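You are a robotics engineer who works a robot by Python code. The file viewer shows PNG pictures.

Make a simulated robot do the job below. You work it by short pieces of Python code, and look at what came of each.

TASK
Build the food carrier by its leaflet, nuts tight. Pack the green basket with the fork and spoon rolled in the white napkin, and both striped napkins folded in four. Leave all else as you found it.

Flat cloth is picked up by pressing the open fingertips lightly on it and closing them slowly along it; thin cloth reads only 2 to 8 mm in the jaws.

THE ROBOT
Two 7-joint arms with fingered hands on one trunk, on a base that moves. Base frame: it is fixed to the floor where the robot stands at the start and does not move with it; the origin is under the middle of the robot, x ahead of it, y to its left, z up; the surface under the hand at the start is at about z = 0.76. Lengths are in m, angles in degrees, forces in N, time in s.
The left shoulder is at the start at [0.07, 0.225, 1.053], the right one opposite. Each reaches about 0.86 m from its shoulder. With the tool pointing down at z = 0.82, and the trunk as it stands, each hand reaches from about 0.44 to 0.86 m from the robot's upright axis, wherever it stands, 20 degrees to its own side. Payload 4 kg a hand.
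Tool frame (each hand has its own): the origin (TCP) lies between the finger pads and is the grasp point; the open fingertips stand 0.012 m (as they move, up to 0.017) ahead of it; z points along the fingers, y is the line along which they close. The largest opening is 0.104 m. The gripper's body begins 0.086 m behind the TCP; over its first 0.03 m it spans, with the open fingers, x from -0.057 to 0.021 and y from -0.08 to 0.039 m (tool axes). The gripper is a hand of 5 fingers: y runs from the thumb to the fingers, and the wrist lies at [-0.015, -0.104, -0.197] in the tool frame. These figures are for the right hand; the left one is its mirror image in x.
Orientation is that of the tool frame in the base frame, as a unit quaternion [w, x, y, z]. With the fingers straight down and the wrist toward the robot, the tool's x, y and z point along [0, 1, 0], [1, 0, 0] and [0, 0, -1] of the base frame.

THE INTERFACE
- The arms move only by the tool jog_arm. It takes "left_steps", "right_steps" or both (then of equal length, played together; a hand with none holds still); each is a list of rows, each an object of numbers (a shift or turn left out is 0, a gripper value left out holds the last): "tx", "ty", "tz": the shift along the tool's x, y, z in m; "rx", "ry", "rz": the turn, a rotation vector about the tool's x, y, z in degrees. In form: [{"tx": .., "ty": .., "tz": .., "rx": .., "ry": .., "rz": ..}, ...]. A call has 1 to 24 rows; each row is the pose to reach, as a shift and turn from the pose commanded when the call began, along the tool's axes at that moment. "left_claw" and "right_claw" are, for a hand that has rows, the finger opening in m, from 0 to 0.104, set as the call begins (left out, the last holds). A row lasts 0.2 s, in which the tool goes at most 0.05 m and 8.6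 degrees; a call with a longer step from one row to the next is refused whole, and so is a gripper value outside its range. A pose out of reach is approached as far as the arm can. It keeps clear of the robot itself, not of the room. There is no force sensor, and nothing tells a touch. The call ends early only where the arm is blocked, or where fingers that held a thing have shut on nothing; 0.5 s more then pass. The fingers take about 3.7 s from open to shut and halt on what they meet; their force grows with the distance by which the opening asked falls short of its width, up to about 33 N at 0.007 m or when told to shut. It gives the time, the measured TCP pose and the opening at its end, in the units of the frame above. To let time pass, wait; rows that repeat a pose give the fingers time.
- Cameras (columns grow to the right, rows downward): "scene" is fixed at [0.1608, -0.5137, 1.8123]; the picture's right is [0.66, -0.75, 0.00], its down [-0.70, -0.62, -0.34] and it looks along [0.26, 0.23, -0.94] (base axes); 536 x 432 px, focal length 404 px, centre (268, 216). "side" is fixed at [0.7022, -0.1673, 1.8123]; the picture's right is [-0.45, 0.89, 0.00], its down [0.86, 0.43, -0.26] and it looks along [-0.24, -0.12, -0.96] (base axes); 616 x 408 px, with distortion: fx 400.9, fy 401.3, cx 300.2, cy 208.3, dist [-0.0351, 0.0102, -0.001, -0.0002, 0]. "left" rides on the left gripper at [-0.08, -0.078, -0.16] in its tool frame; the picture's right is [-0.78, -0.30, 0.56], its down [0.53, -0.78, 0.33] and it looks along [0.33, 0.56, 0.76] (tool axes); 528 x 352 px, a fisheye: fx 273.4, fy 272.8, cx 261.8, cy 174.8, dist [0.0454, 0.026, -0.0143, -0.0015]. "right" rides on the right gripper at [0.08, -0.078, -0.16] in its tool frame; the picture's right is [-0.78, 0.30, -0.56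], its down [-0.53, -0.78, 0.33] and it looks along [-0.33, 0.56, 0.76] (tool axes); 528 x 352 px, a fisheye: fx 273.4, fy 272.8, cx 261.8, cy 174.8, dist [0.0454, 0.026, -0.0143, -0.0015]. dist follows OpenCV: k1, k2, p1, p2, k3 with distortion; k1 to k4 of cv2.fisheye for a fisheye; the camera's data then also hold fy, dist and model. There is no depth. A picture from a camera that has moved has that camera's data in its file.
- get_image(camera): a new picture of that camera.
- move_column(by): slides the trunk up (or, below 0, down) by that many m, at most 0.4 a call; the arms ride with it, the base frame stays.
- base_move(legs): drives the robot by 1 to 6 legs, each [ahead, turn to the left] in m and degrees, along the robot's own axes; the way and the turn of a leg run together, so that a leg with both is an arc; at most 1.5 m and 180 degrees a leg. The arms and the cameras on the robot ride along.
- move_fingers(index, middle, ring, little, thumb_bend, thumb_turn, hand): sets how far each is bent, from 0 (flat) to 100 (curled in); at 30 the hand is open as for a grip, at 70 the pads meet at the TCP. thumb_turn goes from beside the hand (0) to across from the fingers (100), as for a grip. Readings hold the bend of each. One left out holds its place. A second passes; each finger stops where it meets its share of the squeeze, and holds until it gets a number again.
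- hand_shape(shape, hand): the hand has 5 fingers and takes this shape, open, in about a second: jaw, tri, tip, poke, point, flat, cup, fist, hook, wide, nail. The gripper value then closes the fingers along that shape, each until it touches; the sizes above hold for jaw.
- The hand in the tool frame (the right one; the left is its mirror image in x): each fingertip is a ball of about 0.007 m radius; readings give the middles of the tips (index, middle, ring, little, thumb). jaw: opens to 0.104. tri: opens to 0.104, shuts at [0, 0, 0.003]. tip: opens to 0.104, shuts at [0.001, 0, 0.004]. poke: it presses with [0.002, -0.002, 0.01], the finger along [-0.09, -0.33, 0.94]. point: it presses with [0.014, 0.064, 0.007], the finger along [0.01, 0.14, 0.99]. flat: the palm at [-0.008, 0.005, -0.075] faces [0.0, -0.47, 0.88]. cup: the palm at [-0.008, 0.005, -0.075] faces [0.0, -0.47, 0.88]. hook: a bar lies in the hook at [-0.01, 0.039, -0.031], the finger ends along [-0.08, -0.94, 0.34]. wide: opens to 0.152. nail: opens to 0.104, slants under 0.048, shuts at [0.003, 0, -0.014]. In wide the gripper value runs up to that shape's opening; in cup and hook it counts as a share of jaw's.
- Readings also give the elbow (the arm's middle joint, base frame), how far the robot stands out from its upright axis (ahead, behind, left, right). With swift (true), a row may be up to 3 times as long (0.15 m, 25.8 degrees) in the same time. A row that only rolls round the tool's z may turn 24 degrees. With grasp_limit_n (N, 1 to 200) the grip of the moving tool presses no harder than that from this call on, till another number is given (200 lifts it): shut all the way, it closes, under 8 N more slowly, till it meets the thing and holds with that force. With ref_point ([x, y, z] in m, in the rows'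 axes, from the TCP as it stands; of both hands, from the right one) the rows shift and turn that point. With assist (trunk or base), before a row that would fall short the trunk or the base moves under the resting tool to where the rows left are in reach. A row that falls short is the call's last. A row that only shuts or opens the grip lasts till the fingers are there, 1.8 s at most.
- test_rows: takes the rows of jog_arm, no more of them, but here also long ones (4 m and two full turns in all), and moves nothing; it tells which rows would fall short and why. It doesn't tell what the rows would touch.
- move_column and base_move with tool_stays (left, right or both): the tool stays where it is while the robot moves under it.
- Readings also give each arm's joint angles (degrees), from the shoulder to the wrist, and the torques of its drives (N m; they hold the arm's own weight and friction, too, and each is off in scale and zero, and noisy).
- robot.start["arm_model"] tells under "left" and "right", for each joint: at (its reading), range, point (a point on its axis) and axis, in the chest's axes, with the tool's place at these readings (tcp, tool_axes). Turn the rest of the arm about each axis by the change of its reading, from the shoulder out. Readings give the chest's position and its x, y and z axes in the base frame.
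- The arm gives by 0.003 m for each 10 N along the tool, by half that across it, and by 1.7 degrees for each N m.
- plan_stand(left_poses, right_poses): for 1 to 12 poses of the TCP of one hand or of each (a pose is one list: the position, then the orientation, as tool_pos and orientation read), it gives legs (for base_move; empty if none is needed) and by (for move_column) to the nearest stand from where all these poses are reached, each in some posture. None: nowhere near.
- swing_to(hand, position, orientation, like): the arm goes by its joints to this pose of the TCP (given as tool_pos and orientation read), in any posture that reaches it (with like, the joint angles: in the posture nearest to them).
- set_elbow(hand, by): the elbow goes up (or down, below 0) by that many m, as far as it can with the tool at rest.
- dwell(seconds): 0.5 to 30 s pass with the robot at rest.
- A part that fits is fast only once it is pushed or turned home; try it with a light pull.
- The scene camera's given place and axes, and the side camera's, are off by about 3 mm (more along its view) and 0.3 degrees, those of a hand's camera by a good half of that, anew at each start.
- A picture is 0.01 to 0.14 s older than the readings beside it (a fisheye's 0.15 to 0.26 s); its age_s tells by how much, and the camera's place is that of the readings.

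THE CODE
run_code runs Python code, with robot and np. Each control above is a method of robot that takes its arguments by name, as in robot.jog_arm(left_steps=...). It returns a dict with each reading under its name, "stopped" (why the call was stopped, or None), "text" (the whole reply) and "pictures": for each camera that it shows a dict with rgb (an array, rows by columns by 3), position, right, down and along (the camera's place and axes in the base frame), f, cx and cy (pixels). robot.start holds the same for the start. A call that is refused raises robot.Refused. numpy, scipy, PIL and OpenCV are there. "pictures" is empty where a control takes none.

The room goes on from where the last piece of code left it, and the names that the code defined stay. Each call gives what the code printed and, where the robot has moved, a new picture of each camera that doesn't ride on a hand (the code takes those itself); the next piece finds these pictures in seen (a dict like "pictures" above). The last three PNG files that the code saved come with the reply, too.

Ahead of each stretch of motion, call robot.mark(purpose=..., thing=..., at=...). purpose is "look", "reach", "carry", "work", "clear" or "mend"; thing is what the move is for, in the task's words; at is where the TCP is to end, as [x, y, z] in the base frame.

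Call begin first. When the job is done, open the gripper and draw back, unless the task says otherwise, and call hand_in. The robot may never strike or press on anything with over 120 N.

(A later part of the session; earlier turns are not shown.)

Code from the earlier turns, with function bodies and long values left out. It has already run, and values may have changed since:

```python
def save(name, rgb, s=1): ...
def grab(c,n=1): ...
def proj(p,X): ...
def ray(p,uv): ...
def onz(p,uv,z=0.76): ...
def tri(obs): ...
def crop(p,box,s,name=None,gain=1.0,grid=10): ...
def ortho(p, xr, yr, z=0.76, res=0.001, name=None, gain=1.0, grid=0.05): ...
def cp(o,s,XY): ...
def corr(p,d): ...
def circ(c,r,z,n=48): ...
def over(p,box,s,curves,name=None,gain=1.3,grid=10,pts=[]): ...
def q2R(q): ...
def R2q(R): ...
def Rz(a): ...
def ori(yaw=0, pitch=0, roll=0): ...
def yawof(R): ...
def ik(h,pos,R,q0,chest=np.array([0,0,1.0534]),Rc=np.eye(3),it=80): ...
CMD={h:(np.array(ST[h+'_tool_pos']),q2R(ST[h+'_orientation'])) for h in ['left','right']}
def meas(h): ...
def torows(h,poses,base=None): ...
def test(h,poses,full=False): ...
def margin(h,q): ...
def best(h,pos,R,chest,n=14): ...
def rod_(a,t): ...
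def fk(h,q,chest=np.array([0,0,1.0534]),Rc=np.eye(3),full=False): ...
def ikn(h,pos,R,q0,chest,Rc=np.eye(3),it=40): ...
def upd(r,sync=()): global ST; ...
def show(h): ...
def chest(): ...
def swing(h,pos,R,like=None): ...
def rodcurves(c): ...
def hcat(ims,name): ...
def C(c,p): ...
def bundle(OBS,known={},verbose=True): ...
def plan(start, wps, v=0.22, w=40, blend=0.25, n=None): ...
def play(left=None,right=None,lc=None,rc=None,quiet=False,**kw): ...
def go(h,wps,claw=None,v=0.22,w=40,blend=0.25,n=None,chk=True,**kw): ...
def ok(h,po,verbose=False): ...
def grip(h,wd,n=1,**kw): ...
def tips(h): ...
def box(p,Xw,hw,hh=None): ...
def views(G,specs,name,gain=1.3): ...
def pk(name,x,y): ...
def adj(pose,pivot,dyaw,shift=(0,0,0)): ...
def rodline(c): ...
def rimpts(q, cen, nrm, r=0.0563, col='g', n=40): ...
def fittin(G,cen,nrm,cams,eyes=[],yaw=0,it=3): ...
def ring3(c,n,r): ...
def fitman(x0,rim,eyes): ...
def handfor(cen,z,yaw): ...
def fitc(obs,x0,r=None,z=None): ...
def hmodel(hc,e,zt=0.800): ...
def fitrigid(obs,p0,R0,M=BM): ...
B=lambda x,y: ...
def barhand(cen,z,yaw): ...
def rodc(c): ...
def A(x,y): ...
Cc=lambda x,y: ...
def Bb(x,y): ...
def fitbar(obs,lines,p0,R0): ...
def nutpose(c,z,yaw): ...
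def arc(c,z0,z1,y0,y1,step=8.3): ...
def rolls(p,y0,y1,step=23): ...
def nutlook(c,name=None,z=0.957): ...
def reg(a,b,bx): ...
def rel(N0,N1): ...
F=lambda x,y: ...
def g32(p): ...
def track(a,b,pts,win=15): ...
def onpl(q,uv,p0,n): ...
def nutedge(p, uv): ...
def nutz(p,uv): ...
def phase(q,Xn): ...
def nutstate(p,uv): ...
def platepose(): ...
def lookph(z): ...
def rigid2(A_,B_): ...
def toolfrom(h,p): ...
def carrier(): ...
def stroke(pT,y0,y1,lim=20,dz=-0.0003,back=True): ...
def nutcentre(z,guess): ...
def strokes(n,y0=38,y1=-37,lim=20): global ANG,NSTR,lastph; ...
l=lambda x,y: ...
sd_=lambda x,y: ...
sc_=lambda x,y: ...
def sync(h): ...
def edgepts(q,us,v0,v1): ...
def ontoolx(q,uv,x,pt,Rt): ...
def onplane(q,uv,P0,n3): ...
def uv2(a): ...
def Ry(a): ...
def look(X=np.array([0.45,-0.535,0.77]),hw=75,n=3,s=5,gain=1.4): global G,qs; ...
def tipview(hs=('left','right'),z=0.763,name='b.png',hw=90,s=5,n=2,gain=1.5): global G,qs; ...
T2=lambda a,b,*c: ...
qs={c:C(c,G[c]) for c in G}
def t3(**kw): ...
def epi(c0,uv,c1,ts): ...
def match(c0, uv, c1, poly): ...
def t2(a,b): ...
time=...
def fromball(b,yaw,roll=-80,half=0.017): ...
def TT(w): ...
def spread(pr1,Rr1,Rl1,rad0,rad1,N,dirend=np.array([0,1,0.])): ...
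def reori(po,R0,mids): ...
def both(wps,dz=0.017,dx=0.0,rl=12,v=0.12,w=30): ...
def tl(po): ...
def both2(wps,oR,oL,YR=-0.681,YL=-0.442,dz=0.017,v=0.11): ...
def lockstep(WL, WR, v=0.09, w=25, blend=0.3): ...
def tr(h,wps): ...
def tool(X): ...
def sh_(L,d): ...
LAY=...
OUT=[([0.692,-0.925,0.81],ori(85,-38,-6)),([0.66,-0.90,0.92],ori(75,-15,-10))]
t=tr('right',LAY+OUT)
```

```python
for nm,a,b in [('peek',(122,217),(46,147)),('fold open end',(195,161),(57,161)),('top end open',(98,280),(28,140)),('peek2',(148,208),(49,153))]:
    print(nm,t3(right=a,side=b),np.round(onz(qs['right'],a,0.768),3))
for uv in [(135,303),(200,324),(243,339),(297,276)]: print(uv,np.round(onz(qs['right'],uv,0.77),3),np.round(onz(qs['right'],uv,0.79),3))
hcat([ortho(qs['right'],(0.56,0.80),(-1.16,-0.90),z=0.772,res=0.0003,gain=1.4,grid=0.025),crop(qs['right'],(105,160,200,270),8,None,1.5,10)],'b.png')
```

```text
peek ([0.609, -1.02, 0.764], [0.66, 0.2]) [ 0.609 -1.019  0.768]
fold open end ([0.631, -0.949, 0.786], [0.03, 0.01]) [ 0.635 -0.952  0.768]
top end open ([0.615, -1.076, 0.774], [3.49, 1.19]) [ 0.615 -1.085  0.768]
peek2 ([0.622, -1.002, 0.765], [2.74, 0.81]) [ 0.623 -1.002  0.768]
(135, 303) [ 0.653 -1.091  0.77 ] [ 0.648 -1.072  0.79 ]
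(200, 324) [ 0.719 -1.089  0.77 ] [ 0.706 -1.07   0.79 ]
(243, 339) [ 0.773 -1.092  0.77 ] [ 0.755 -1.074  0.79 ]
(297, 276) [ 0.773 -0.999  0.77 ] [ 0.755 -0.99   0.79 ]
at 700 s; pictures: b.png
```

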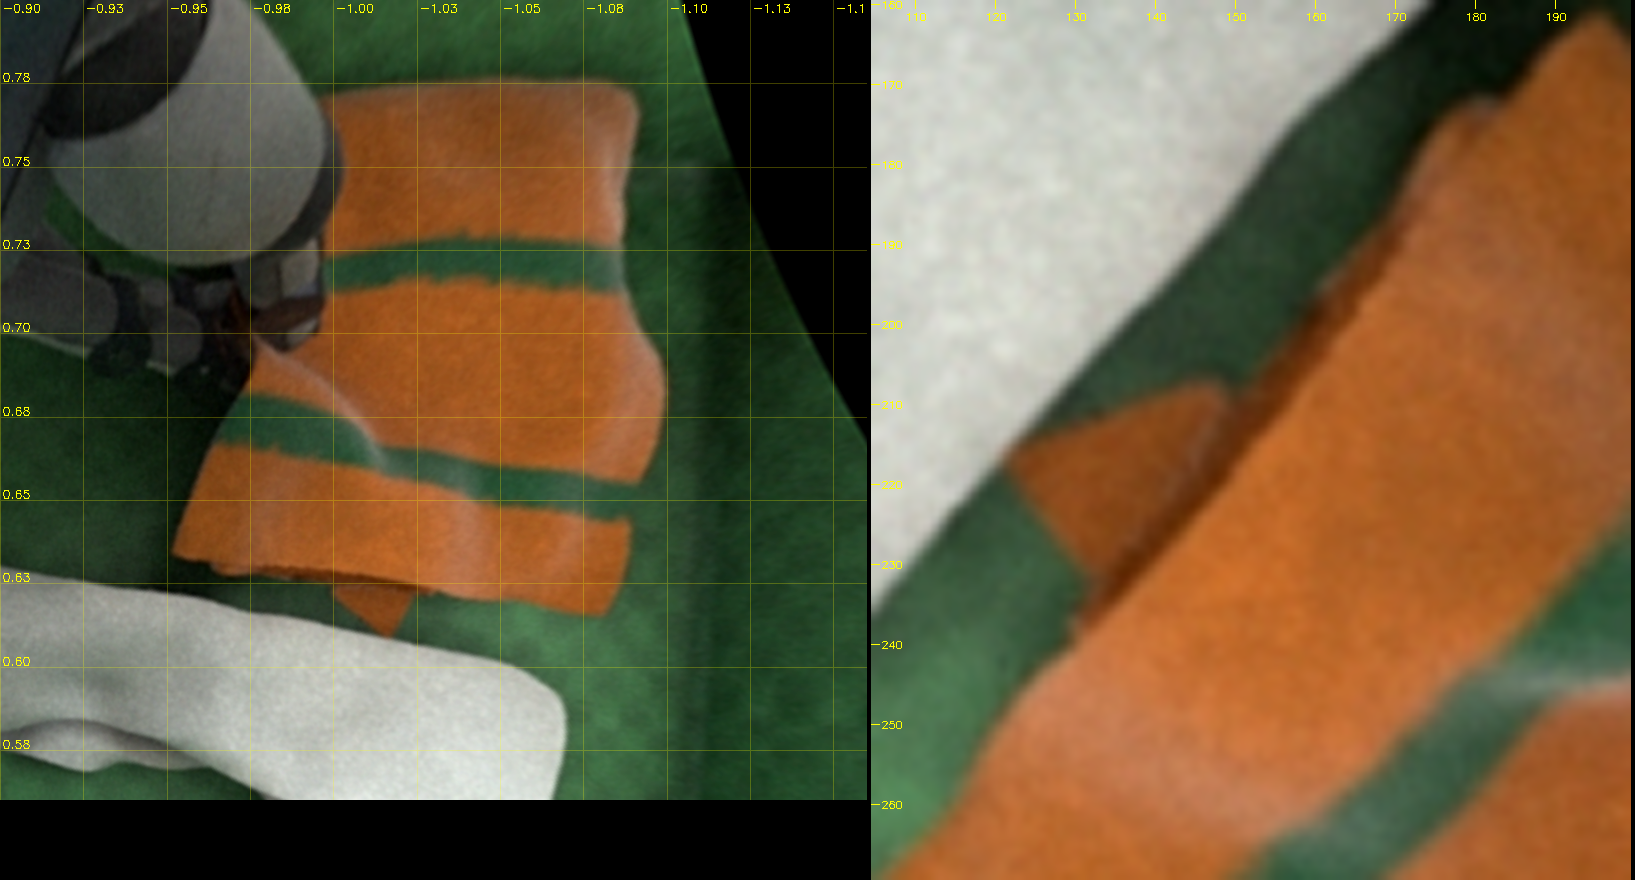

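```python
UP=[([0.688,-0.985,0.87],ori(85,-30,-5)),([0.686,-1.03,0.93],ori(85,-20,-5)),([0.683,-1.080,0.928],ori(85,-20,-8))]
LAY=[([0.684,-1.062,0.908],ori(85,-22,-7)),([0.686,-1.018,0.886],ori(85,-28,-5)),([0.688,-0.982,0.855],ori(85,-34,-4)),([0.690,-0.958,0.82],ori(85,-39,-4)),([0.691,-0.950,0.795],ori(85,-41,-4))]
t=tr('right',UP+LAY); print(t)
if t.startswith('every'):
    robot.mark(purpose='mend',thing='orange striped napkin',at=UP[-1][0])
    go('right',UP,v=0.09,w=20,blend=0.3); time.sleep(0.5)
    look(np.array([0.66,-0.98,0.85]),80,3,6)
    hcat([crop(qs['right'],(100,140,300,300),6,None,2.0,10),crop(qs['side'],(0,105,55,180),11,None,2.2,10)],'b.png')
```

```text
every row is in reach
right t=703.2 [ 0.6839 -1.0803  0.9276] yaw 85.0 z [ 0.105 -0.355 -0.929] err mm [ 0.9 -0.3 -0.4] deg [-0.3  0.2 -0.1] w 0.0 q [100, 23, -96, 21, 112, -91, -94] stop None
b.png [('scene', (376, 254, 536, 414), 6, 0), ('side', (0, 76, 160, 236), 6, 964)]
at 705 s; pictures: scene, side, a.png, b.png
```

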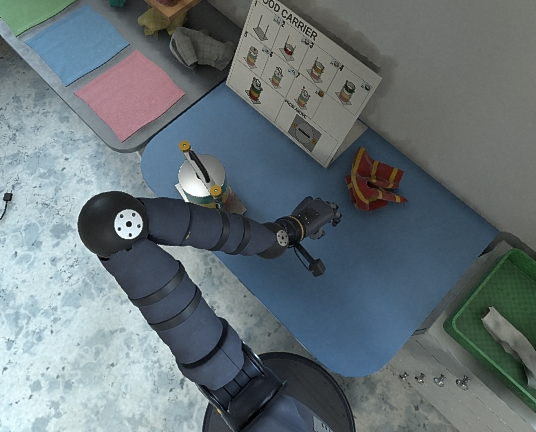

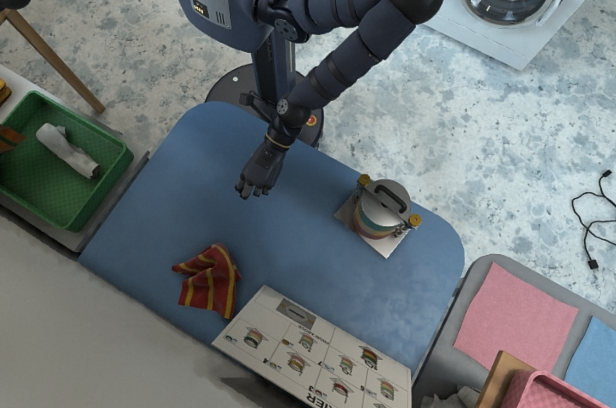

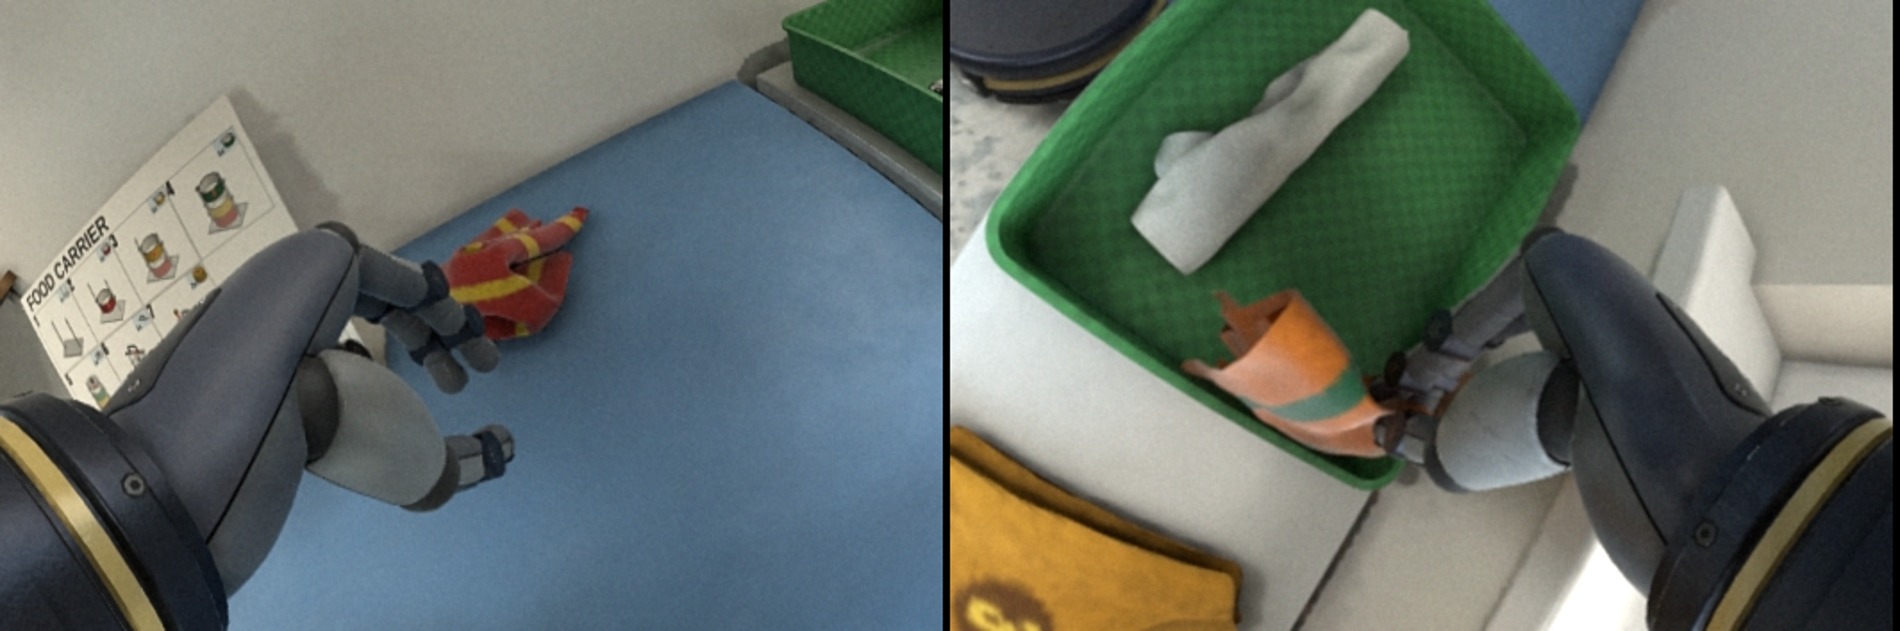

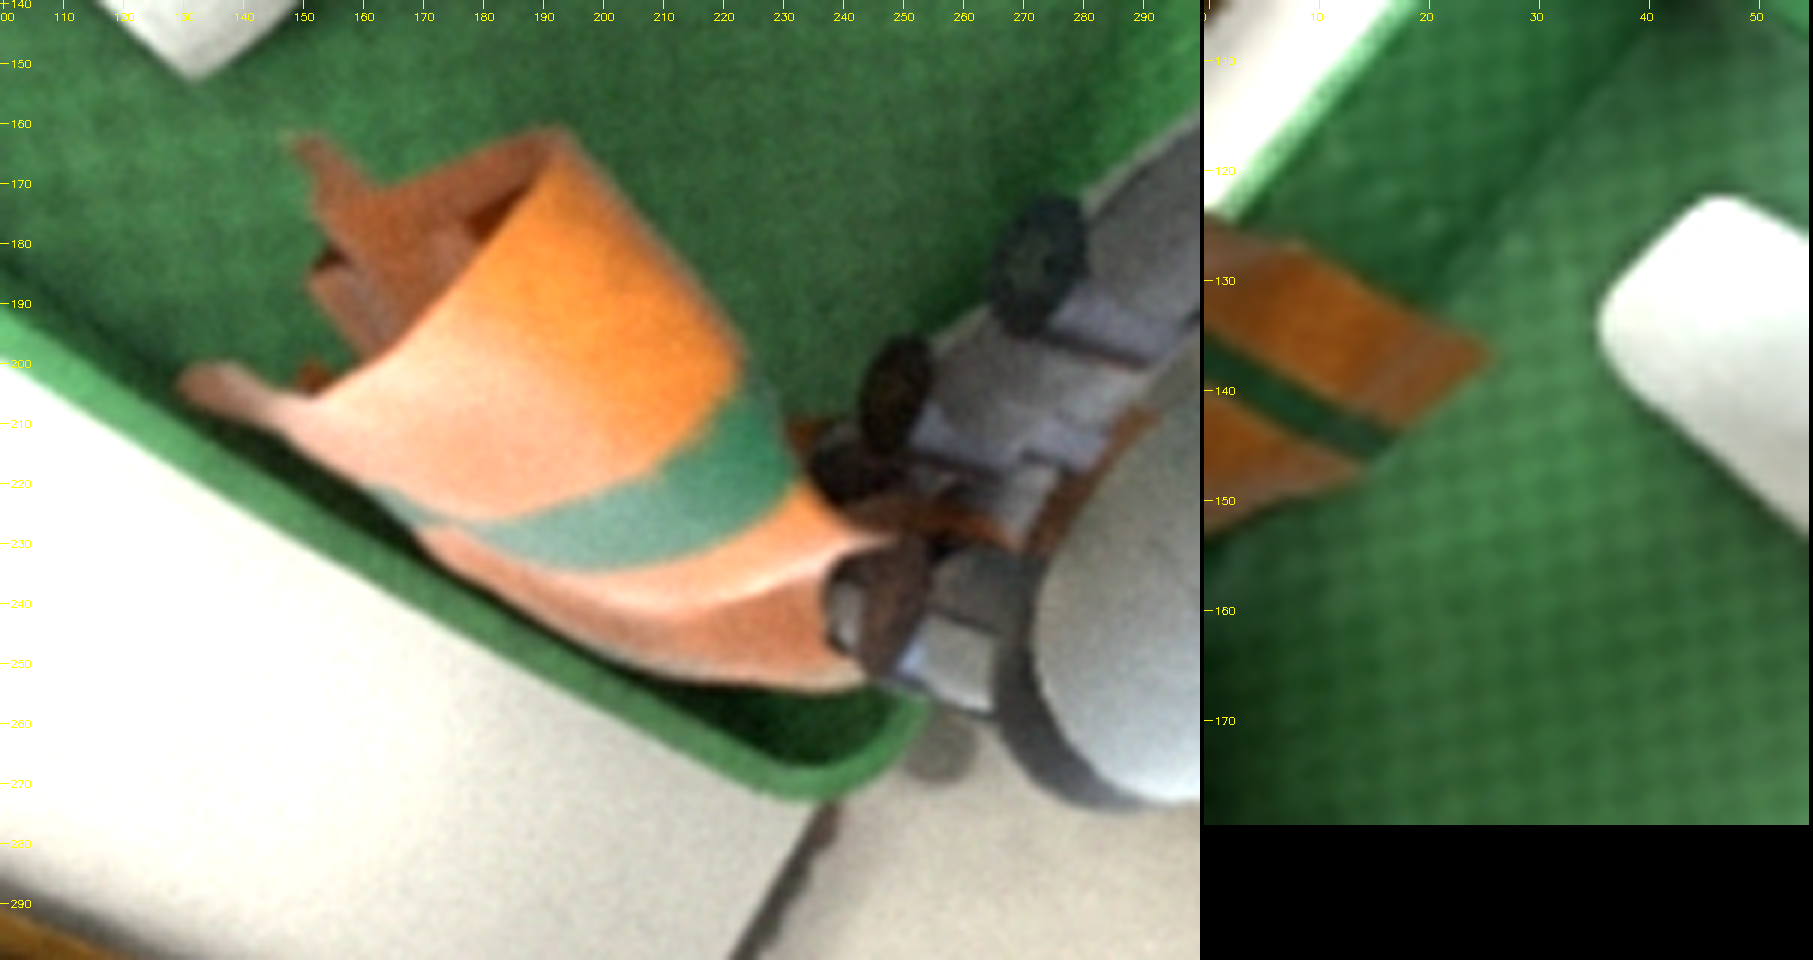

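```python
p,R=meas('right')
print(t3(right=(149,162),side=(26,137)))
for uv in [(17,145),(14,147),(0,153)]:
    print(uv,[(np.round(X,3).tolist(),np.round(proj(qs['right'],X)[0]).tolist()) for X in [onz(qs['side'],uv,z) for z in (0.775,0.79,0.805)]])
for uv in [(192,161),(129,203),(151,184),(232,210),(290,208),(243,253)]:
    print(uv,[np.round(onz(qs['right'],uv,z),3).tolist() for z in (0.78,0.80,0.90,0.93)])
```

```text
([0.613, -1.067, 0.792], [1.21, 0.49])
(17, 145) [([0.642, -1.09, 0.775], [157.0, 192.0]), ([0.643, -1.077, 0.79], [166.0, 183.0]), ([0.644, -1.063, 0.805], [176.0, 173.0])]
(14, 147) [([0.651, -1.094, 0.775], [162.0, 198.0]), ([0.652, -1.081, 0.79], [171.0, 190.0]), ([0.652, -1.067, 0.805], [181.0, 180.0])]
(0, 153) [([0.684, -1.119, 0.775], [176.0, 230.0]), ([0.684, -1.105, 0.79], [185.0, 222.0]), ([0.684, -1.092, 0.805], [195.0, 213.0])]
(192, 161) [[0.659, -1.039, 0.78], [0.654, -1.042, 0.8], [0.629, -1.06, 0.9], [0.621, -1.065, 0.93]]
(129, 203) [[0.619, -1.117, 0.78], [0.616, -1.115, 0.8], [0.604, -1.108, 0.9], [0.601, -1.105, 0.93]]
(151, 184) [[0.63, -1.086, 0.78], [0.627, -1.087, 0.8], [0.611, -1.089, 0.9], [0.607, -1.09, 0.93]]
(232, 210) [[0.735, -1.065, 0.78], [0.725, -1.067, 0.8], [0.676, -1.076, 0.9], [0.661, -1.079, 0.93]]
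(290, 208) [[0.817, -1.022, 0.78], [0.802, -1.027, 0.8], [0.726, -1.049, 0.9], [0.704, -1.056, 0.93]]
(243, 253) [[0.779, -1.109, 0.78], [0.766, -1.108, 0.8], [0.703, -1.103, 0.9], [0.684, -1.101, 0.93]]
at 705 s; pictures: none, as the robot has not moved
```

```python
LAY=[([0.684,-1.066,0.905],ori(85,-16,-8)),([0.685,-1.04,0.895],ori(85,-17,-6)),([0.687,-1.0,0.880],ori(85,-24,-4)),([0.689,-0.964,0.851],ori(85,-32,-4)),([0.691,-0.943,0.819],ori(85,-38,-4)),([0.692,-0.935,0.795],ori(85,-41,-4))]
OUT=[([0.694,-0.895,0.81],ori(85,-38,-6)),([0.66,-0.88,0.92],ori(75,-15,-10))]
t=tr('right',LAY+OUT); print(t)
if t.startswith('every'):
    robot.mark(purpose='carry',thing='orange striped napkin',at=LAY[-1][0])
    go('right',LAY,v=0.07,w=20,blend=0.3)
    look(np.array([0.66,-0.98,0.85]),80,3,6)
    hcat([ortho(qs['right'],(0.56,0.80),(-1.14,-0.88),z=0.772,res=0.0003,gain=1.4,grid=0.025),crop(qs['side'],(0,115,80,215),9,None,2.0,10)],'b.png')
```

```text
every row is in reach
right t=709.1 [ 0.6925 -0.9353  0.7942] yaw 84.7 z [ 0.01  -0.66  -0.751] err mm [ 0.5 -0.3 -0.8] deg [-0.1 -0.1 -0.3] w 0.0 q [90, 5, -110, 27, 103, -80, -70] stop None
b.png [('scene', (376, 254, 536, 414), 6, 0), ('side', (0, 76, 160, 236), 6, 964)]
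at 709 s; pictures: scene, side, a.png, b.png
```

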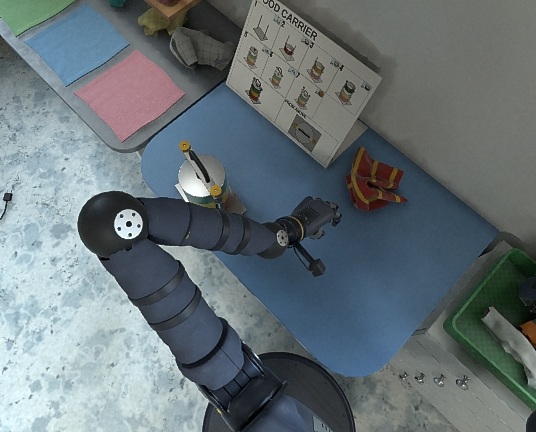

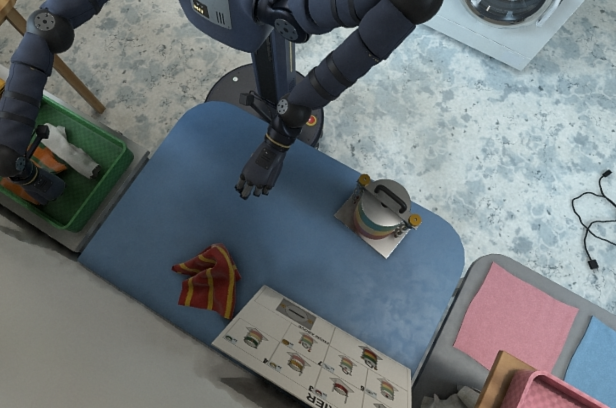

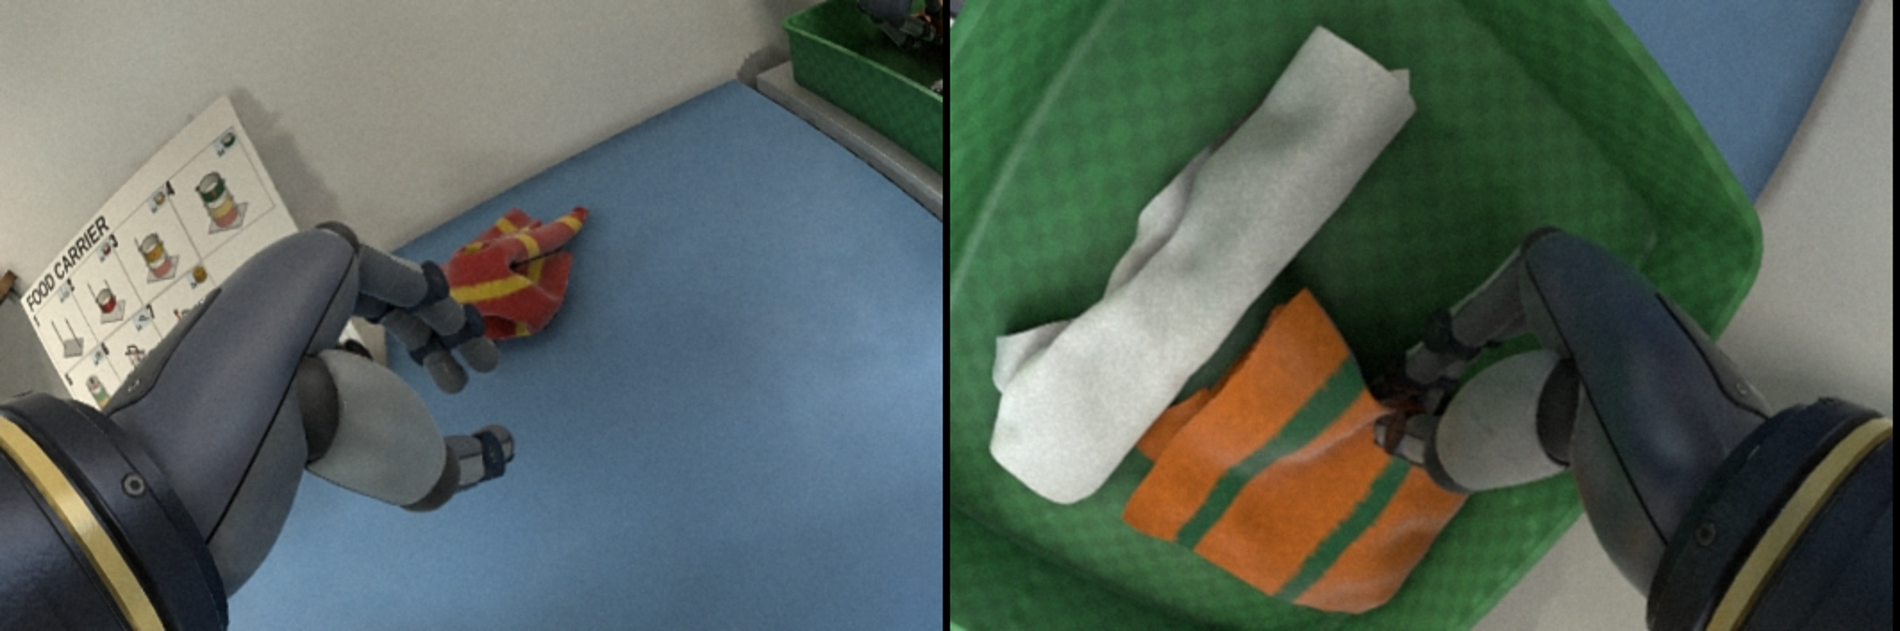

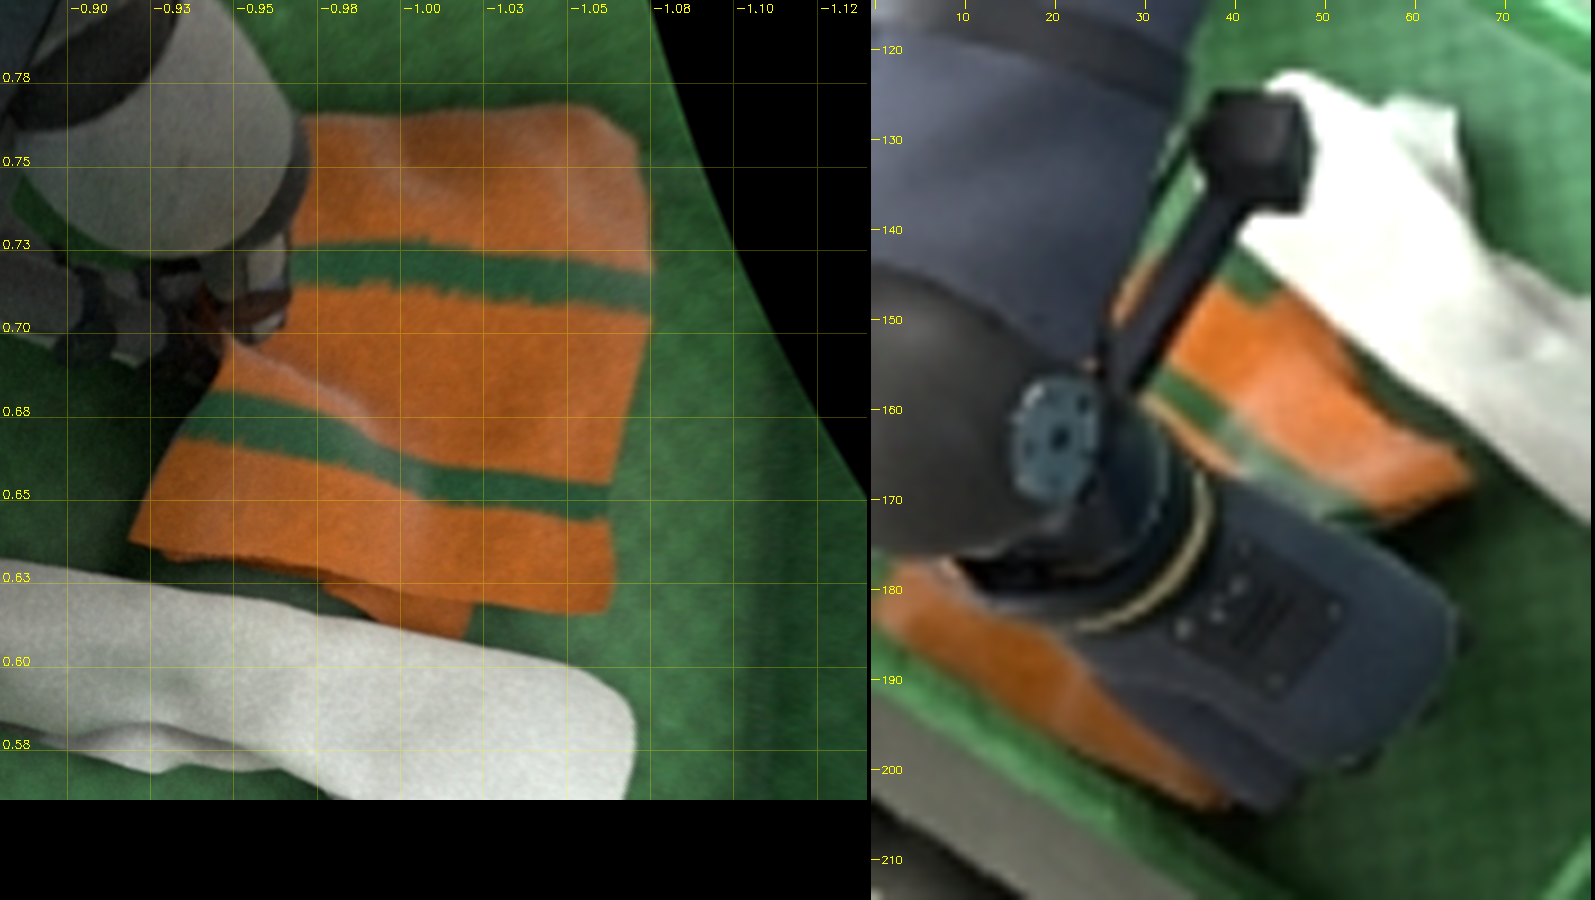

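```python
show('right'); show('left')
look([0.69,-0.98,0.78],0.16,None,None) if False else None
```

```text
right t=709.1 [ 0.6925 -0.9353  0.7942] yaw 84.7 z [ 0.01  -0.66  -0.751] err mm [ 0.5 -0.3 -0.8] deg [-0.1 -0.1 -0.3] w 0.0 q [90, 5, -110, 27, 103, -80, -70] stop None
left t=709.1 [ 0.4837 -0.4134  0.9001] yaw 0.0 z [ 0.255 -0.173 -0.951] err mm [ 0.7  0.2 -0.4] deg [-0.  0.  0.] w 0.0205 q [-3, 133, -19, 142, 10, -26, 131] stop None
at 709 s; pictures: none, as the robot has not moved
```

```python
look([0.69,-0.96,0.78],75,3,5)
a=ortho(qs['scene'],(0.52,0.82),(-1.15,-0.76),z=0.775,res=0.0005,gain=1.3)
b=ortho(qs['side'],(0.52,0.82),(-1.15,-0.76),z=0.775,res=0.0005,gain=1.3)
hcat([a,b],'c.png')
```

```text
b.png [('scene', (386, 246, 536, 396), 5, 0), ('side', (0, 103, 150, 253), 5, 754)]
at 709 s; pictures: a.png, b.png, c.png
```

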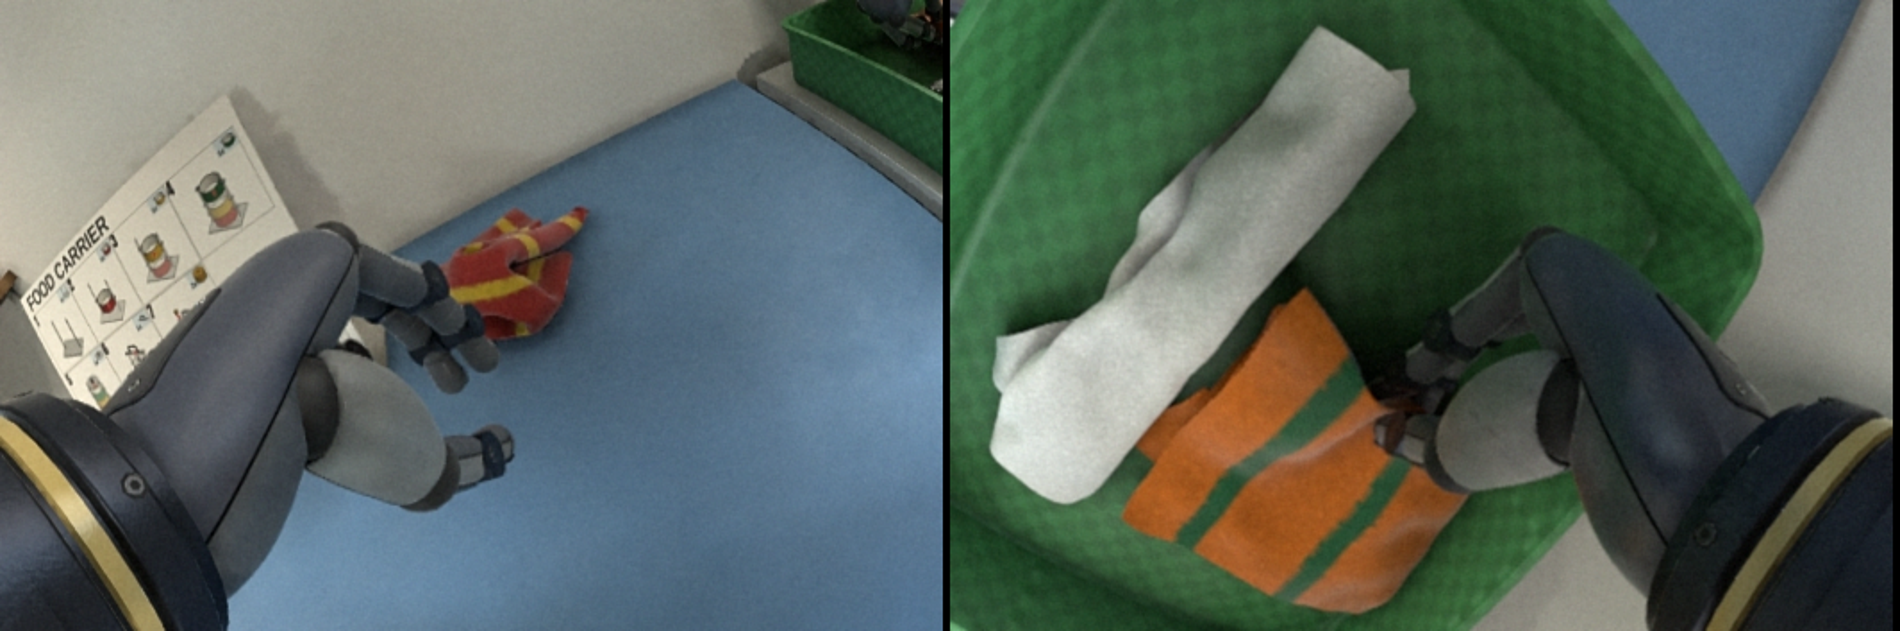

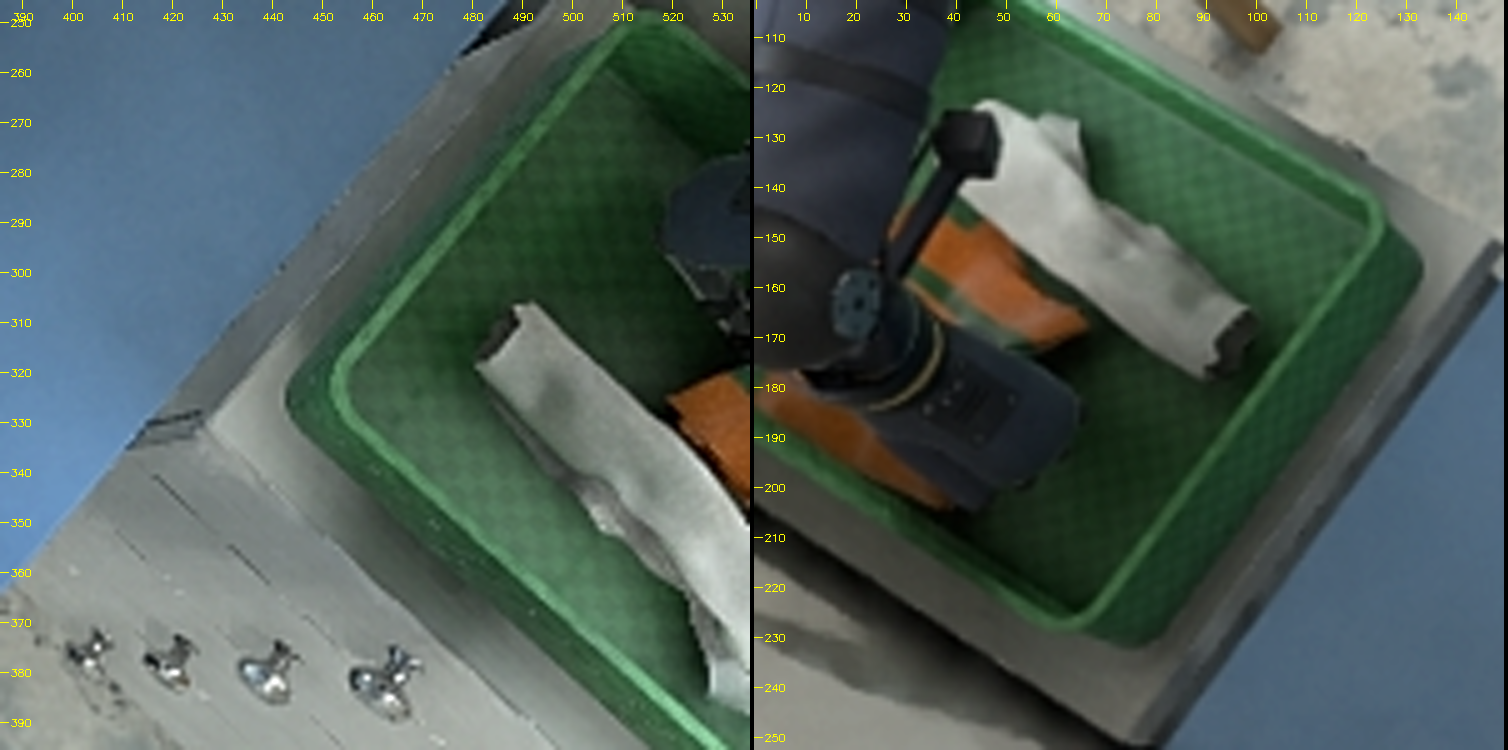

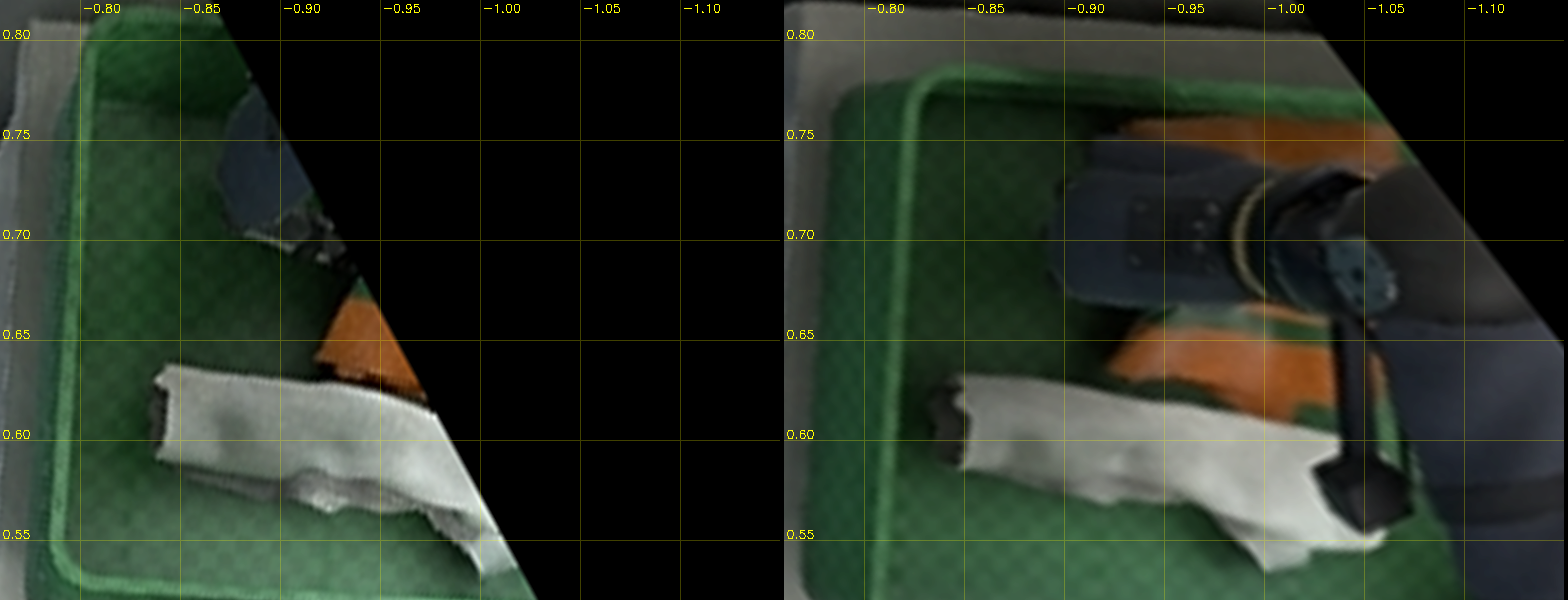

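```python
crop(qs['right'],(70,130,330,352),6,'a.png',gain=2.0)
ortho(qs['right'],(0.56,0.80),(-1.13,-0.86),z=0.772,res=0.0003,gain=1.8,name='b.png')
print(np.round(tips('right'),4))
```

```text
[[ 0.6833 -0.9373  0.7909]
 [ 0.6998 -0.9368  0.79  ]
 [ 0.7164 -0.8966  0.8479]
 [ 0.7288 -0.8948  0.8516]
 [ 0.6917 -0.946   0.7984]]
at 709 s; pictures: a.png, b.png
```

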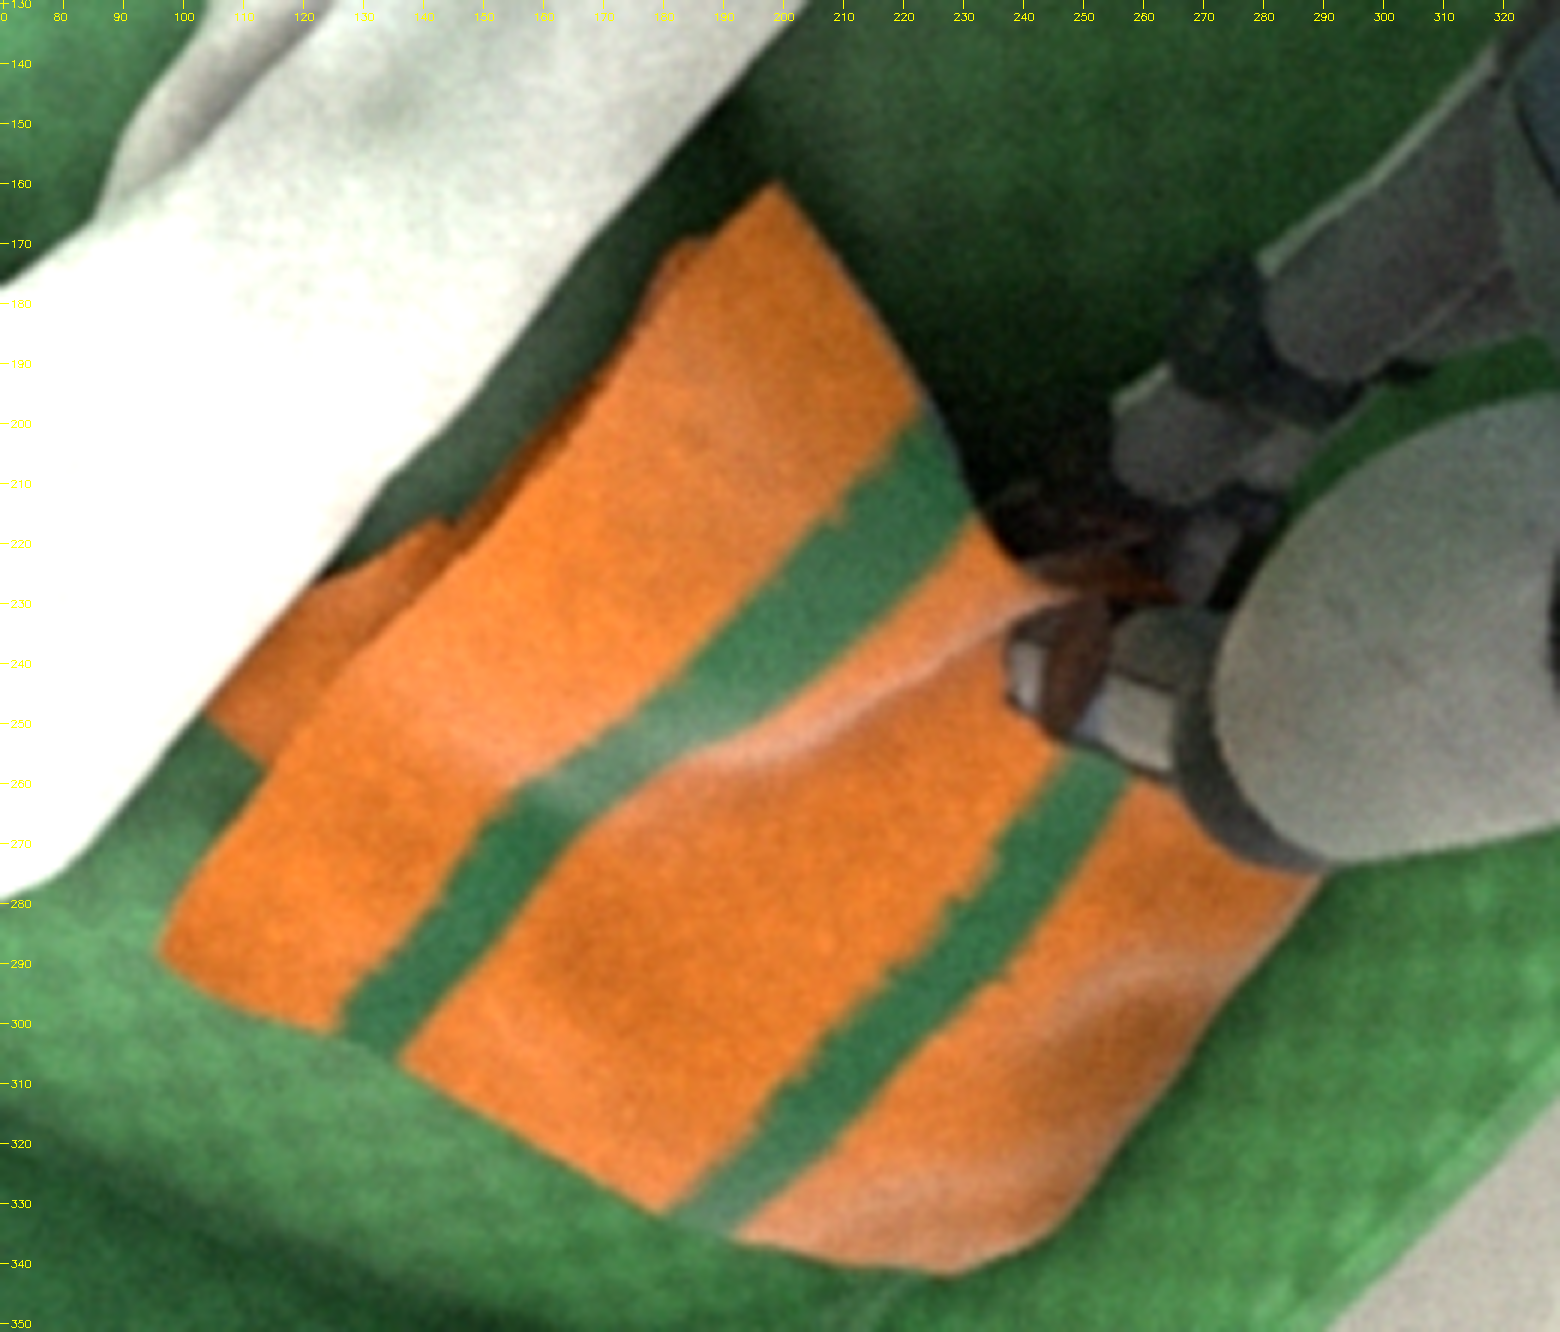

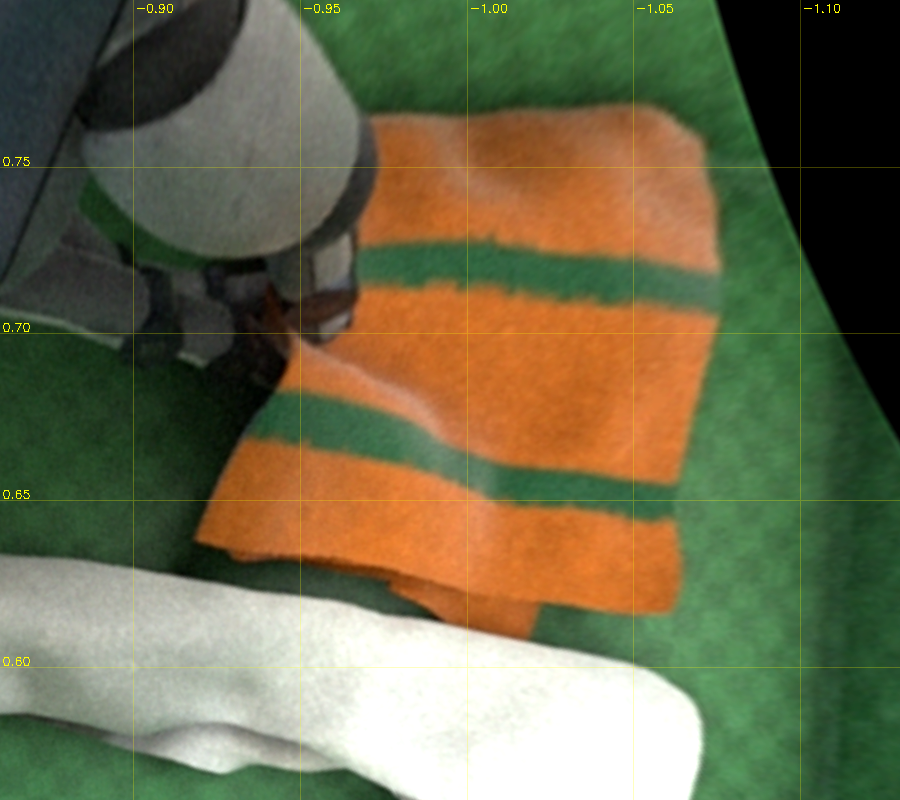

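```python
W=[([0.693,-0.903,0.791],ori(85,-41,-4))]
print(tr('right',W+[([0.693,-0.888,0.815],ori(85,-30,-5)),([0.66,-0.88,0.92],ori(75,-15,-10))]))
robot.mark(purpose='carry',thing='orange striped napkin',at=[0.693,-0.903,0.791])
go('right',W,v=0.05)
look([0.69,-0.96,0.78],75,3,5)
crop(qs['right'],(70,130,330,352),5,'a.png',gain=2.0)
ortho(qs['right'],(0.56,0.80),(-1.13,-0.82),z=0.772,res=0.0003,gain=1.8,name='c.png')
```

```text
every row is in reach
right t=710.4 [ 0.6938 -0.9029  0.7901] yaw 84.8 z [ 0.013 -0.66  -0.751] err mm [ 0.8  0.1 -0.9] deg [-0.1 -0.1 -0.1] w 0.0 q [89, 0, -109, 23, 102, -80, -70] stop None
b.png [('scene', (386, 246, 536, 396), 5, 0), ('side', (0, 103, 150, 253), 5, 754)]
at 711 s; pictures: scene, side, b.png, a.png, c.png
```

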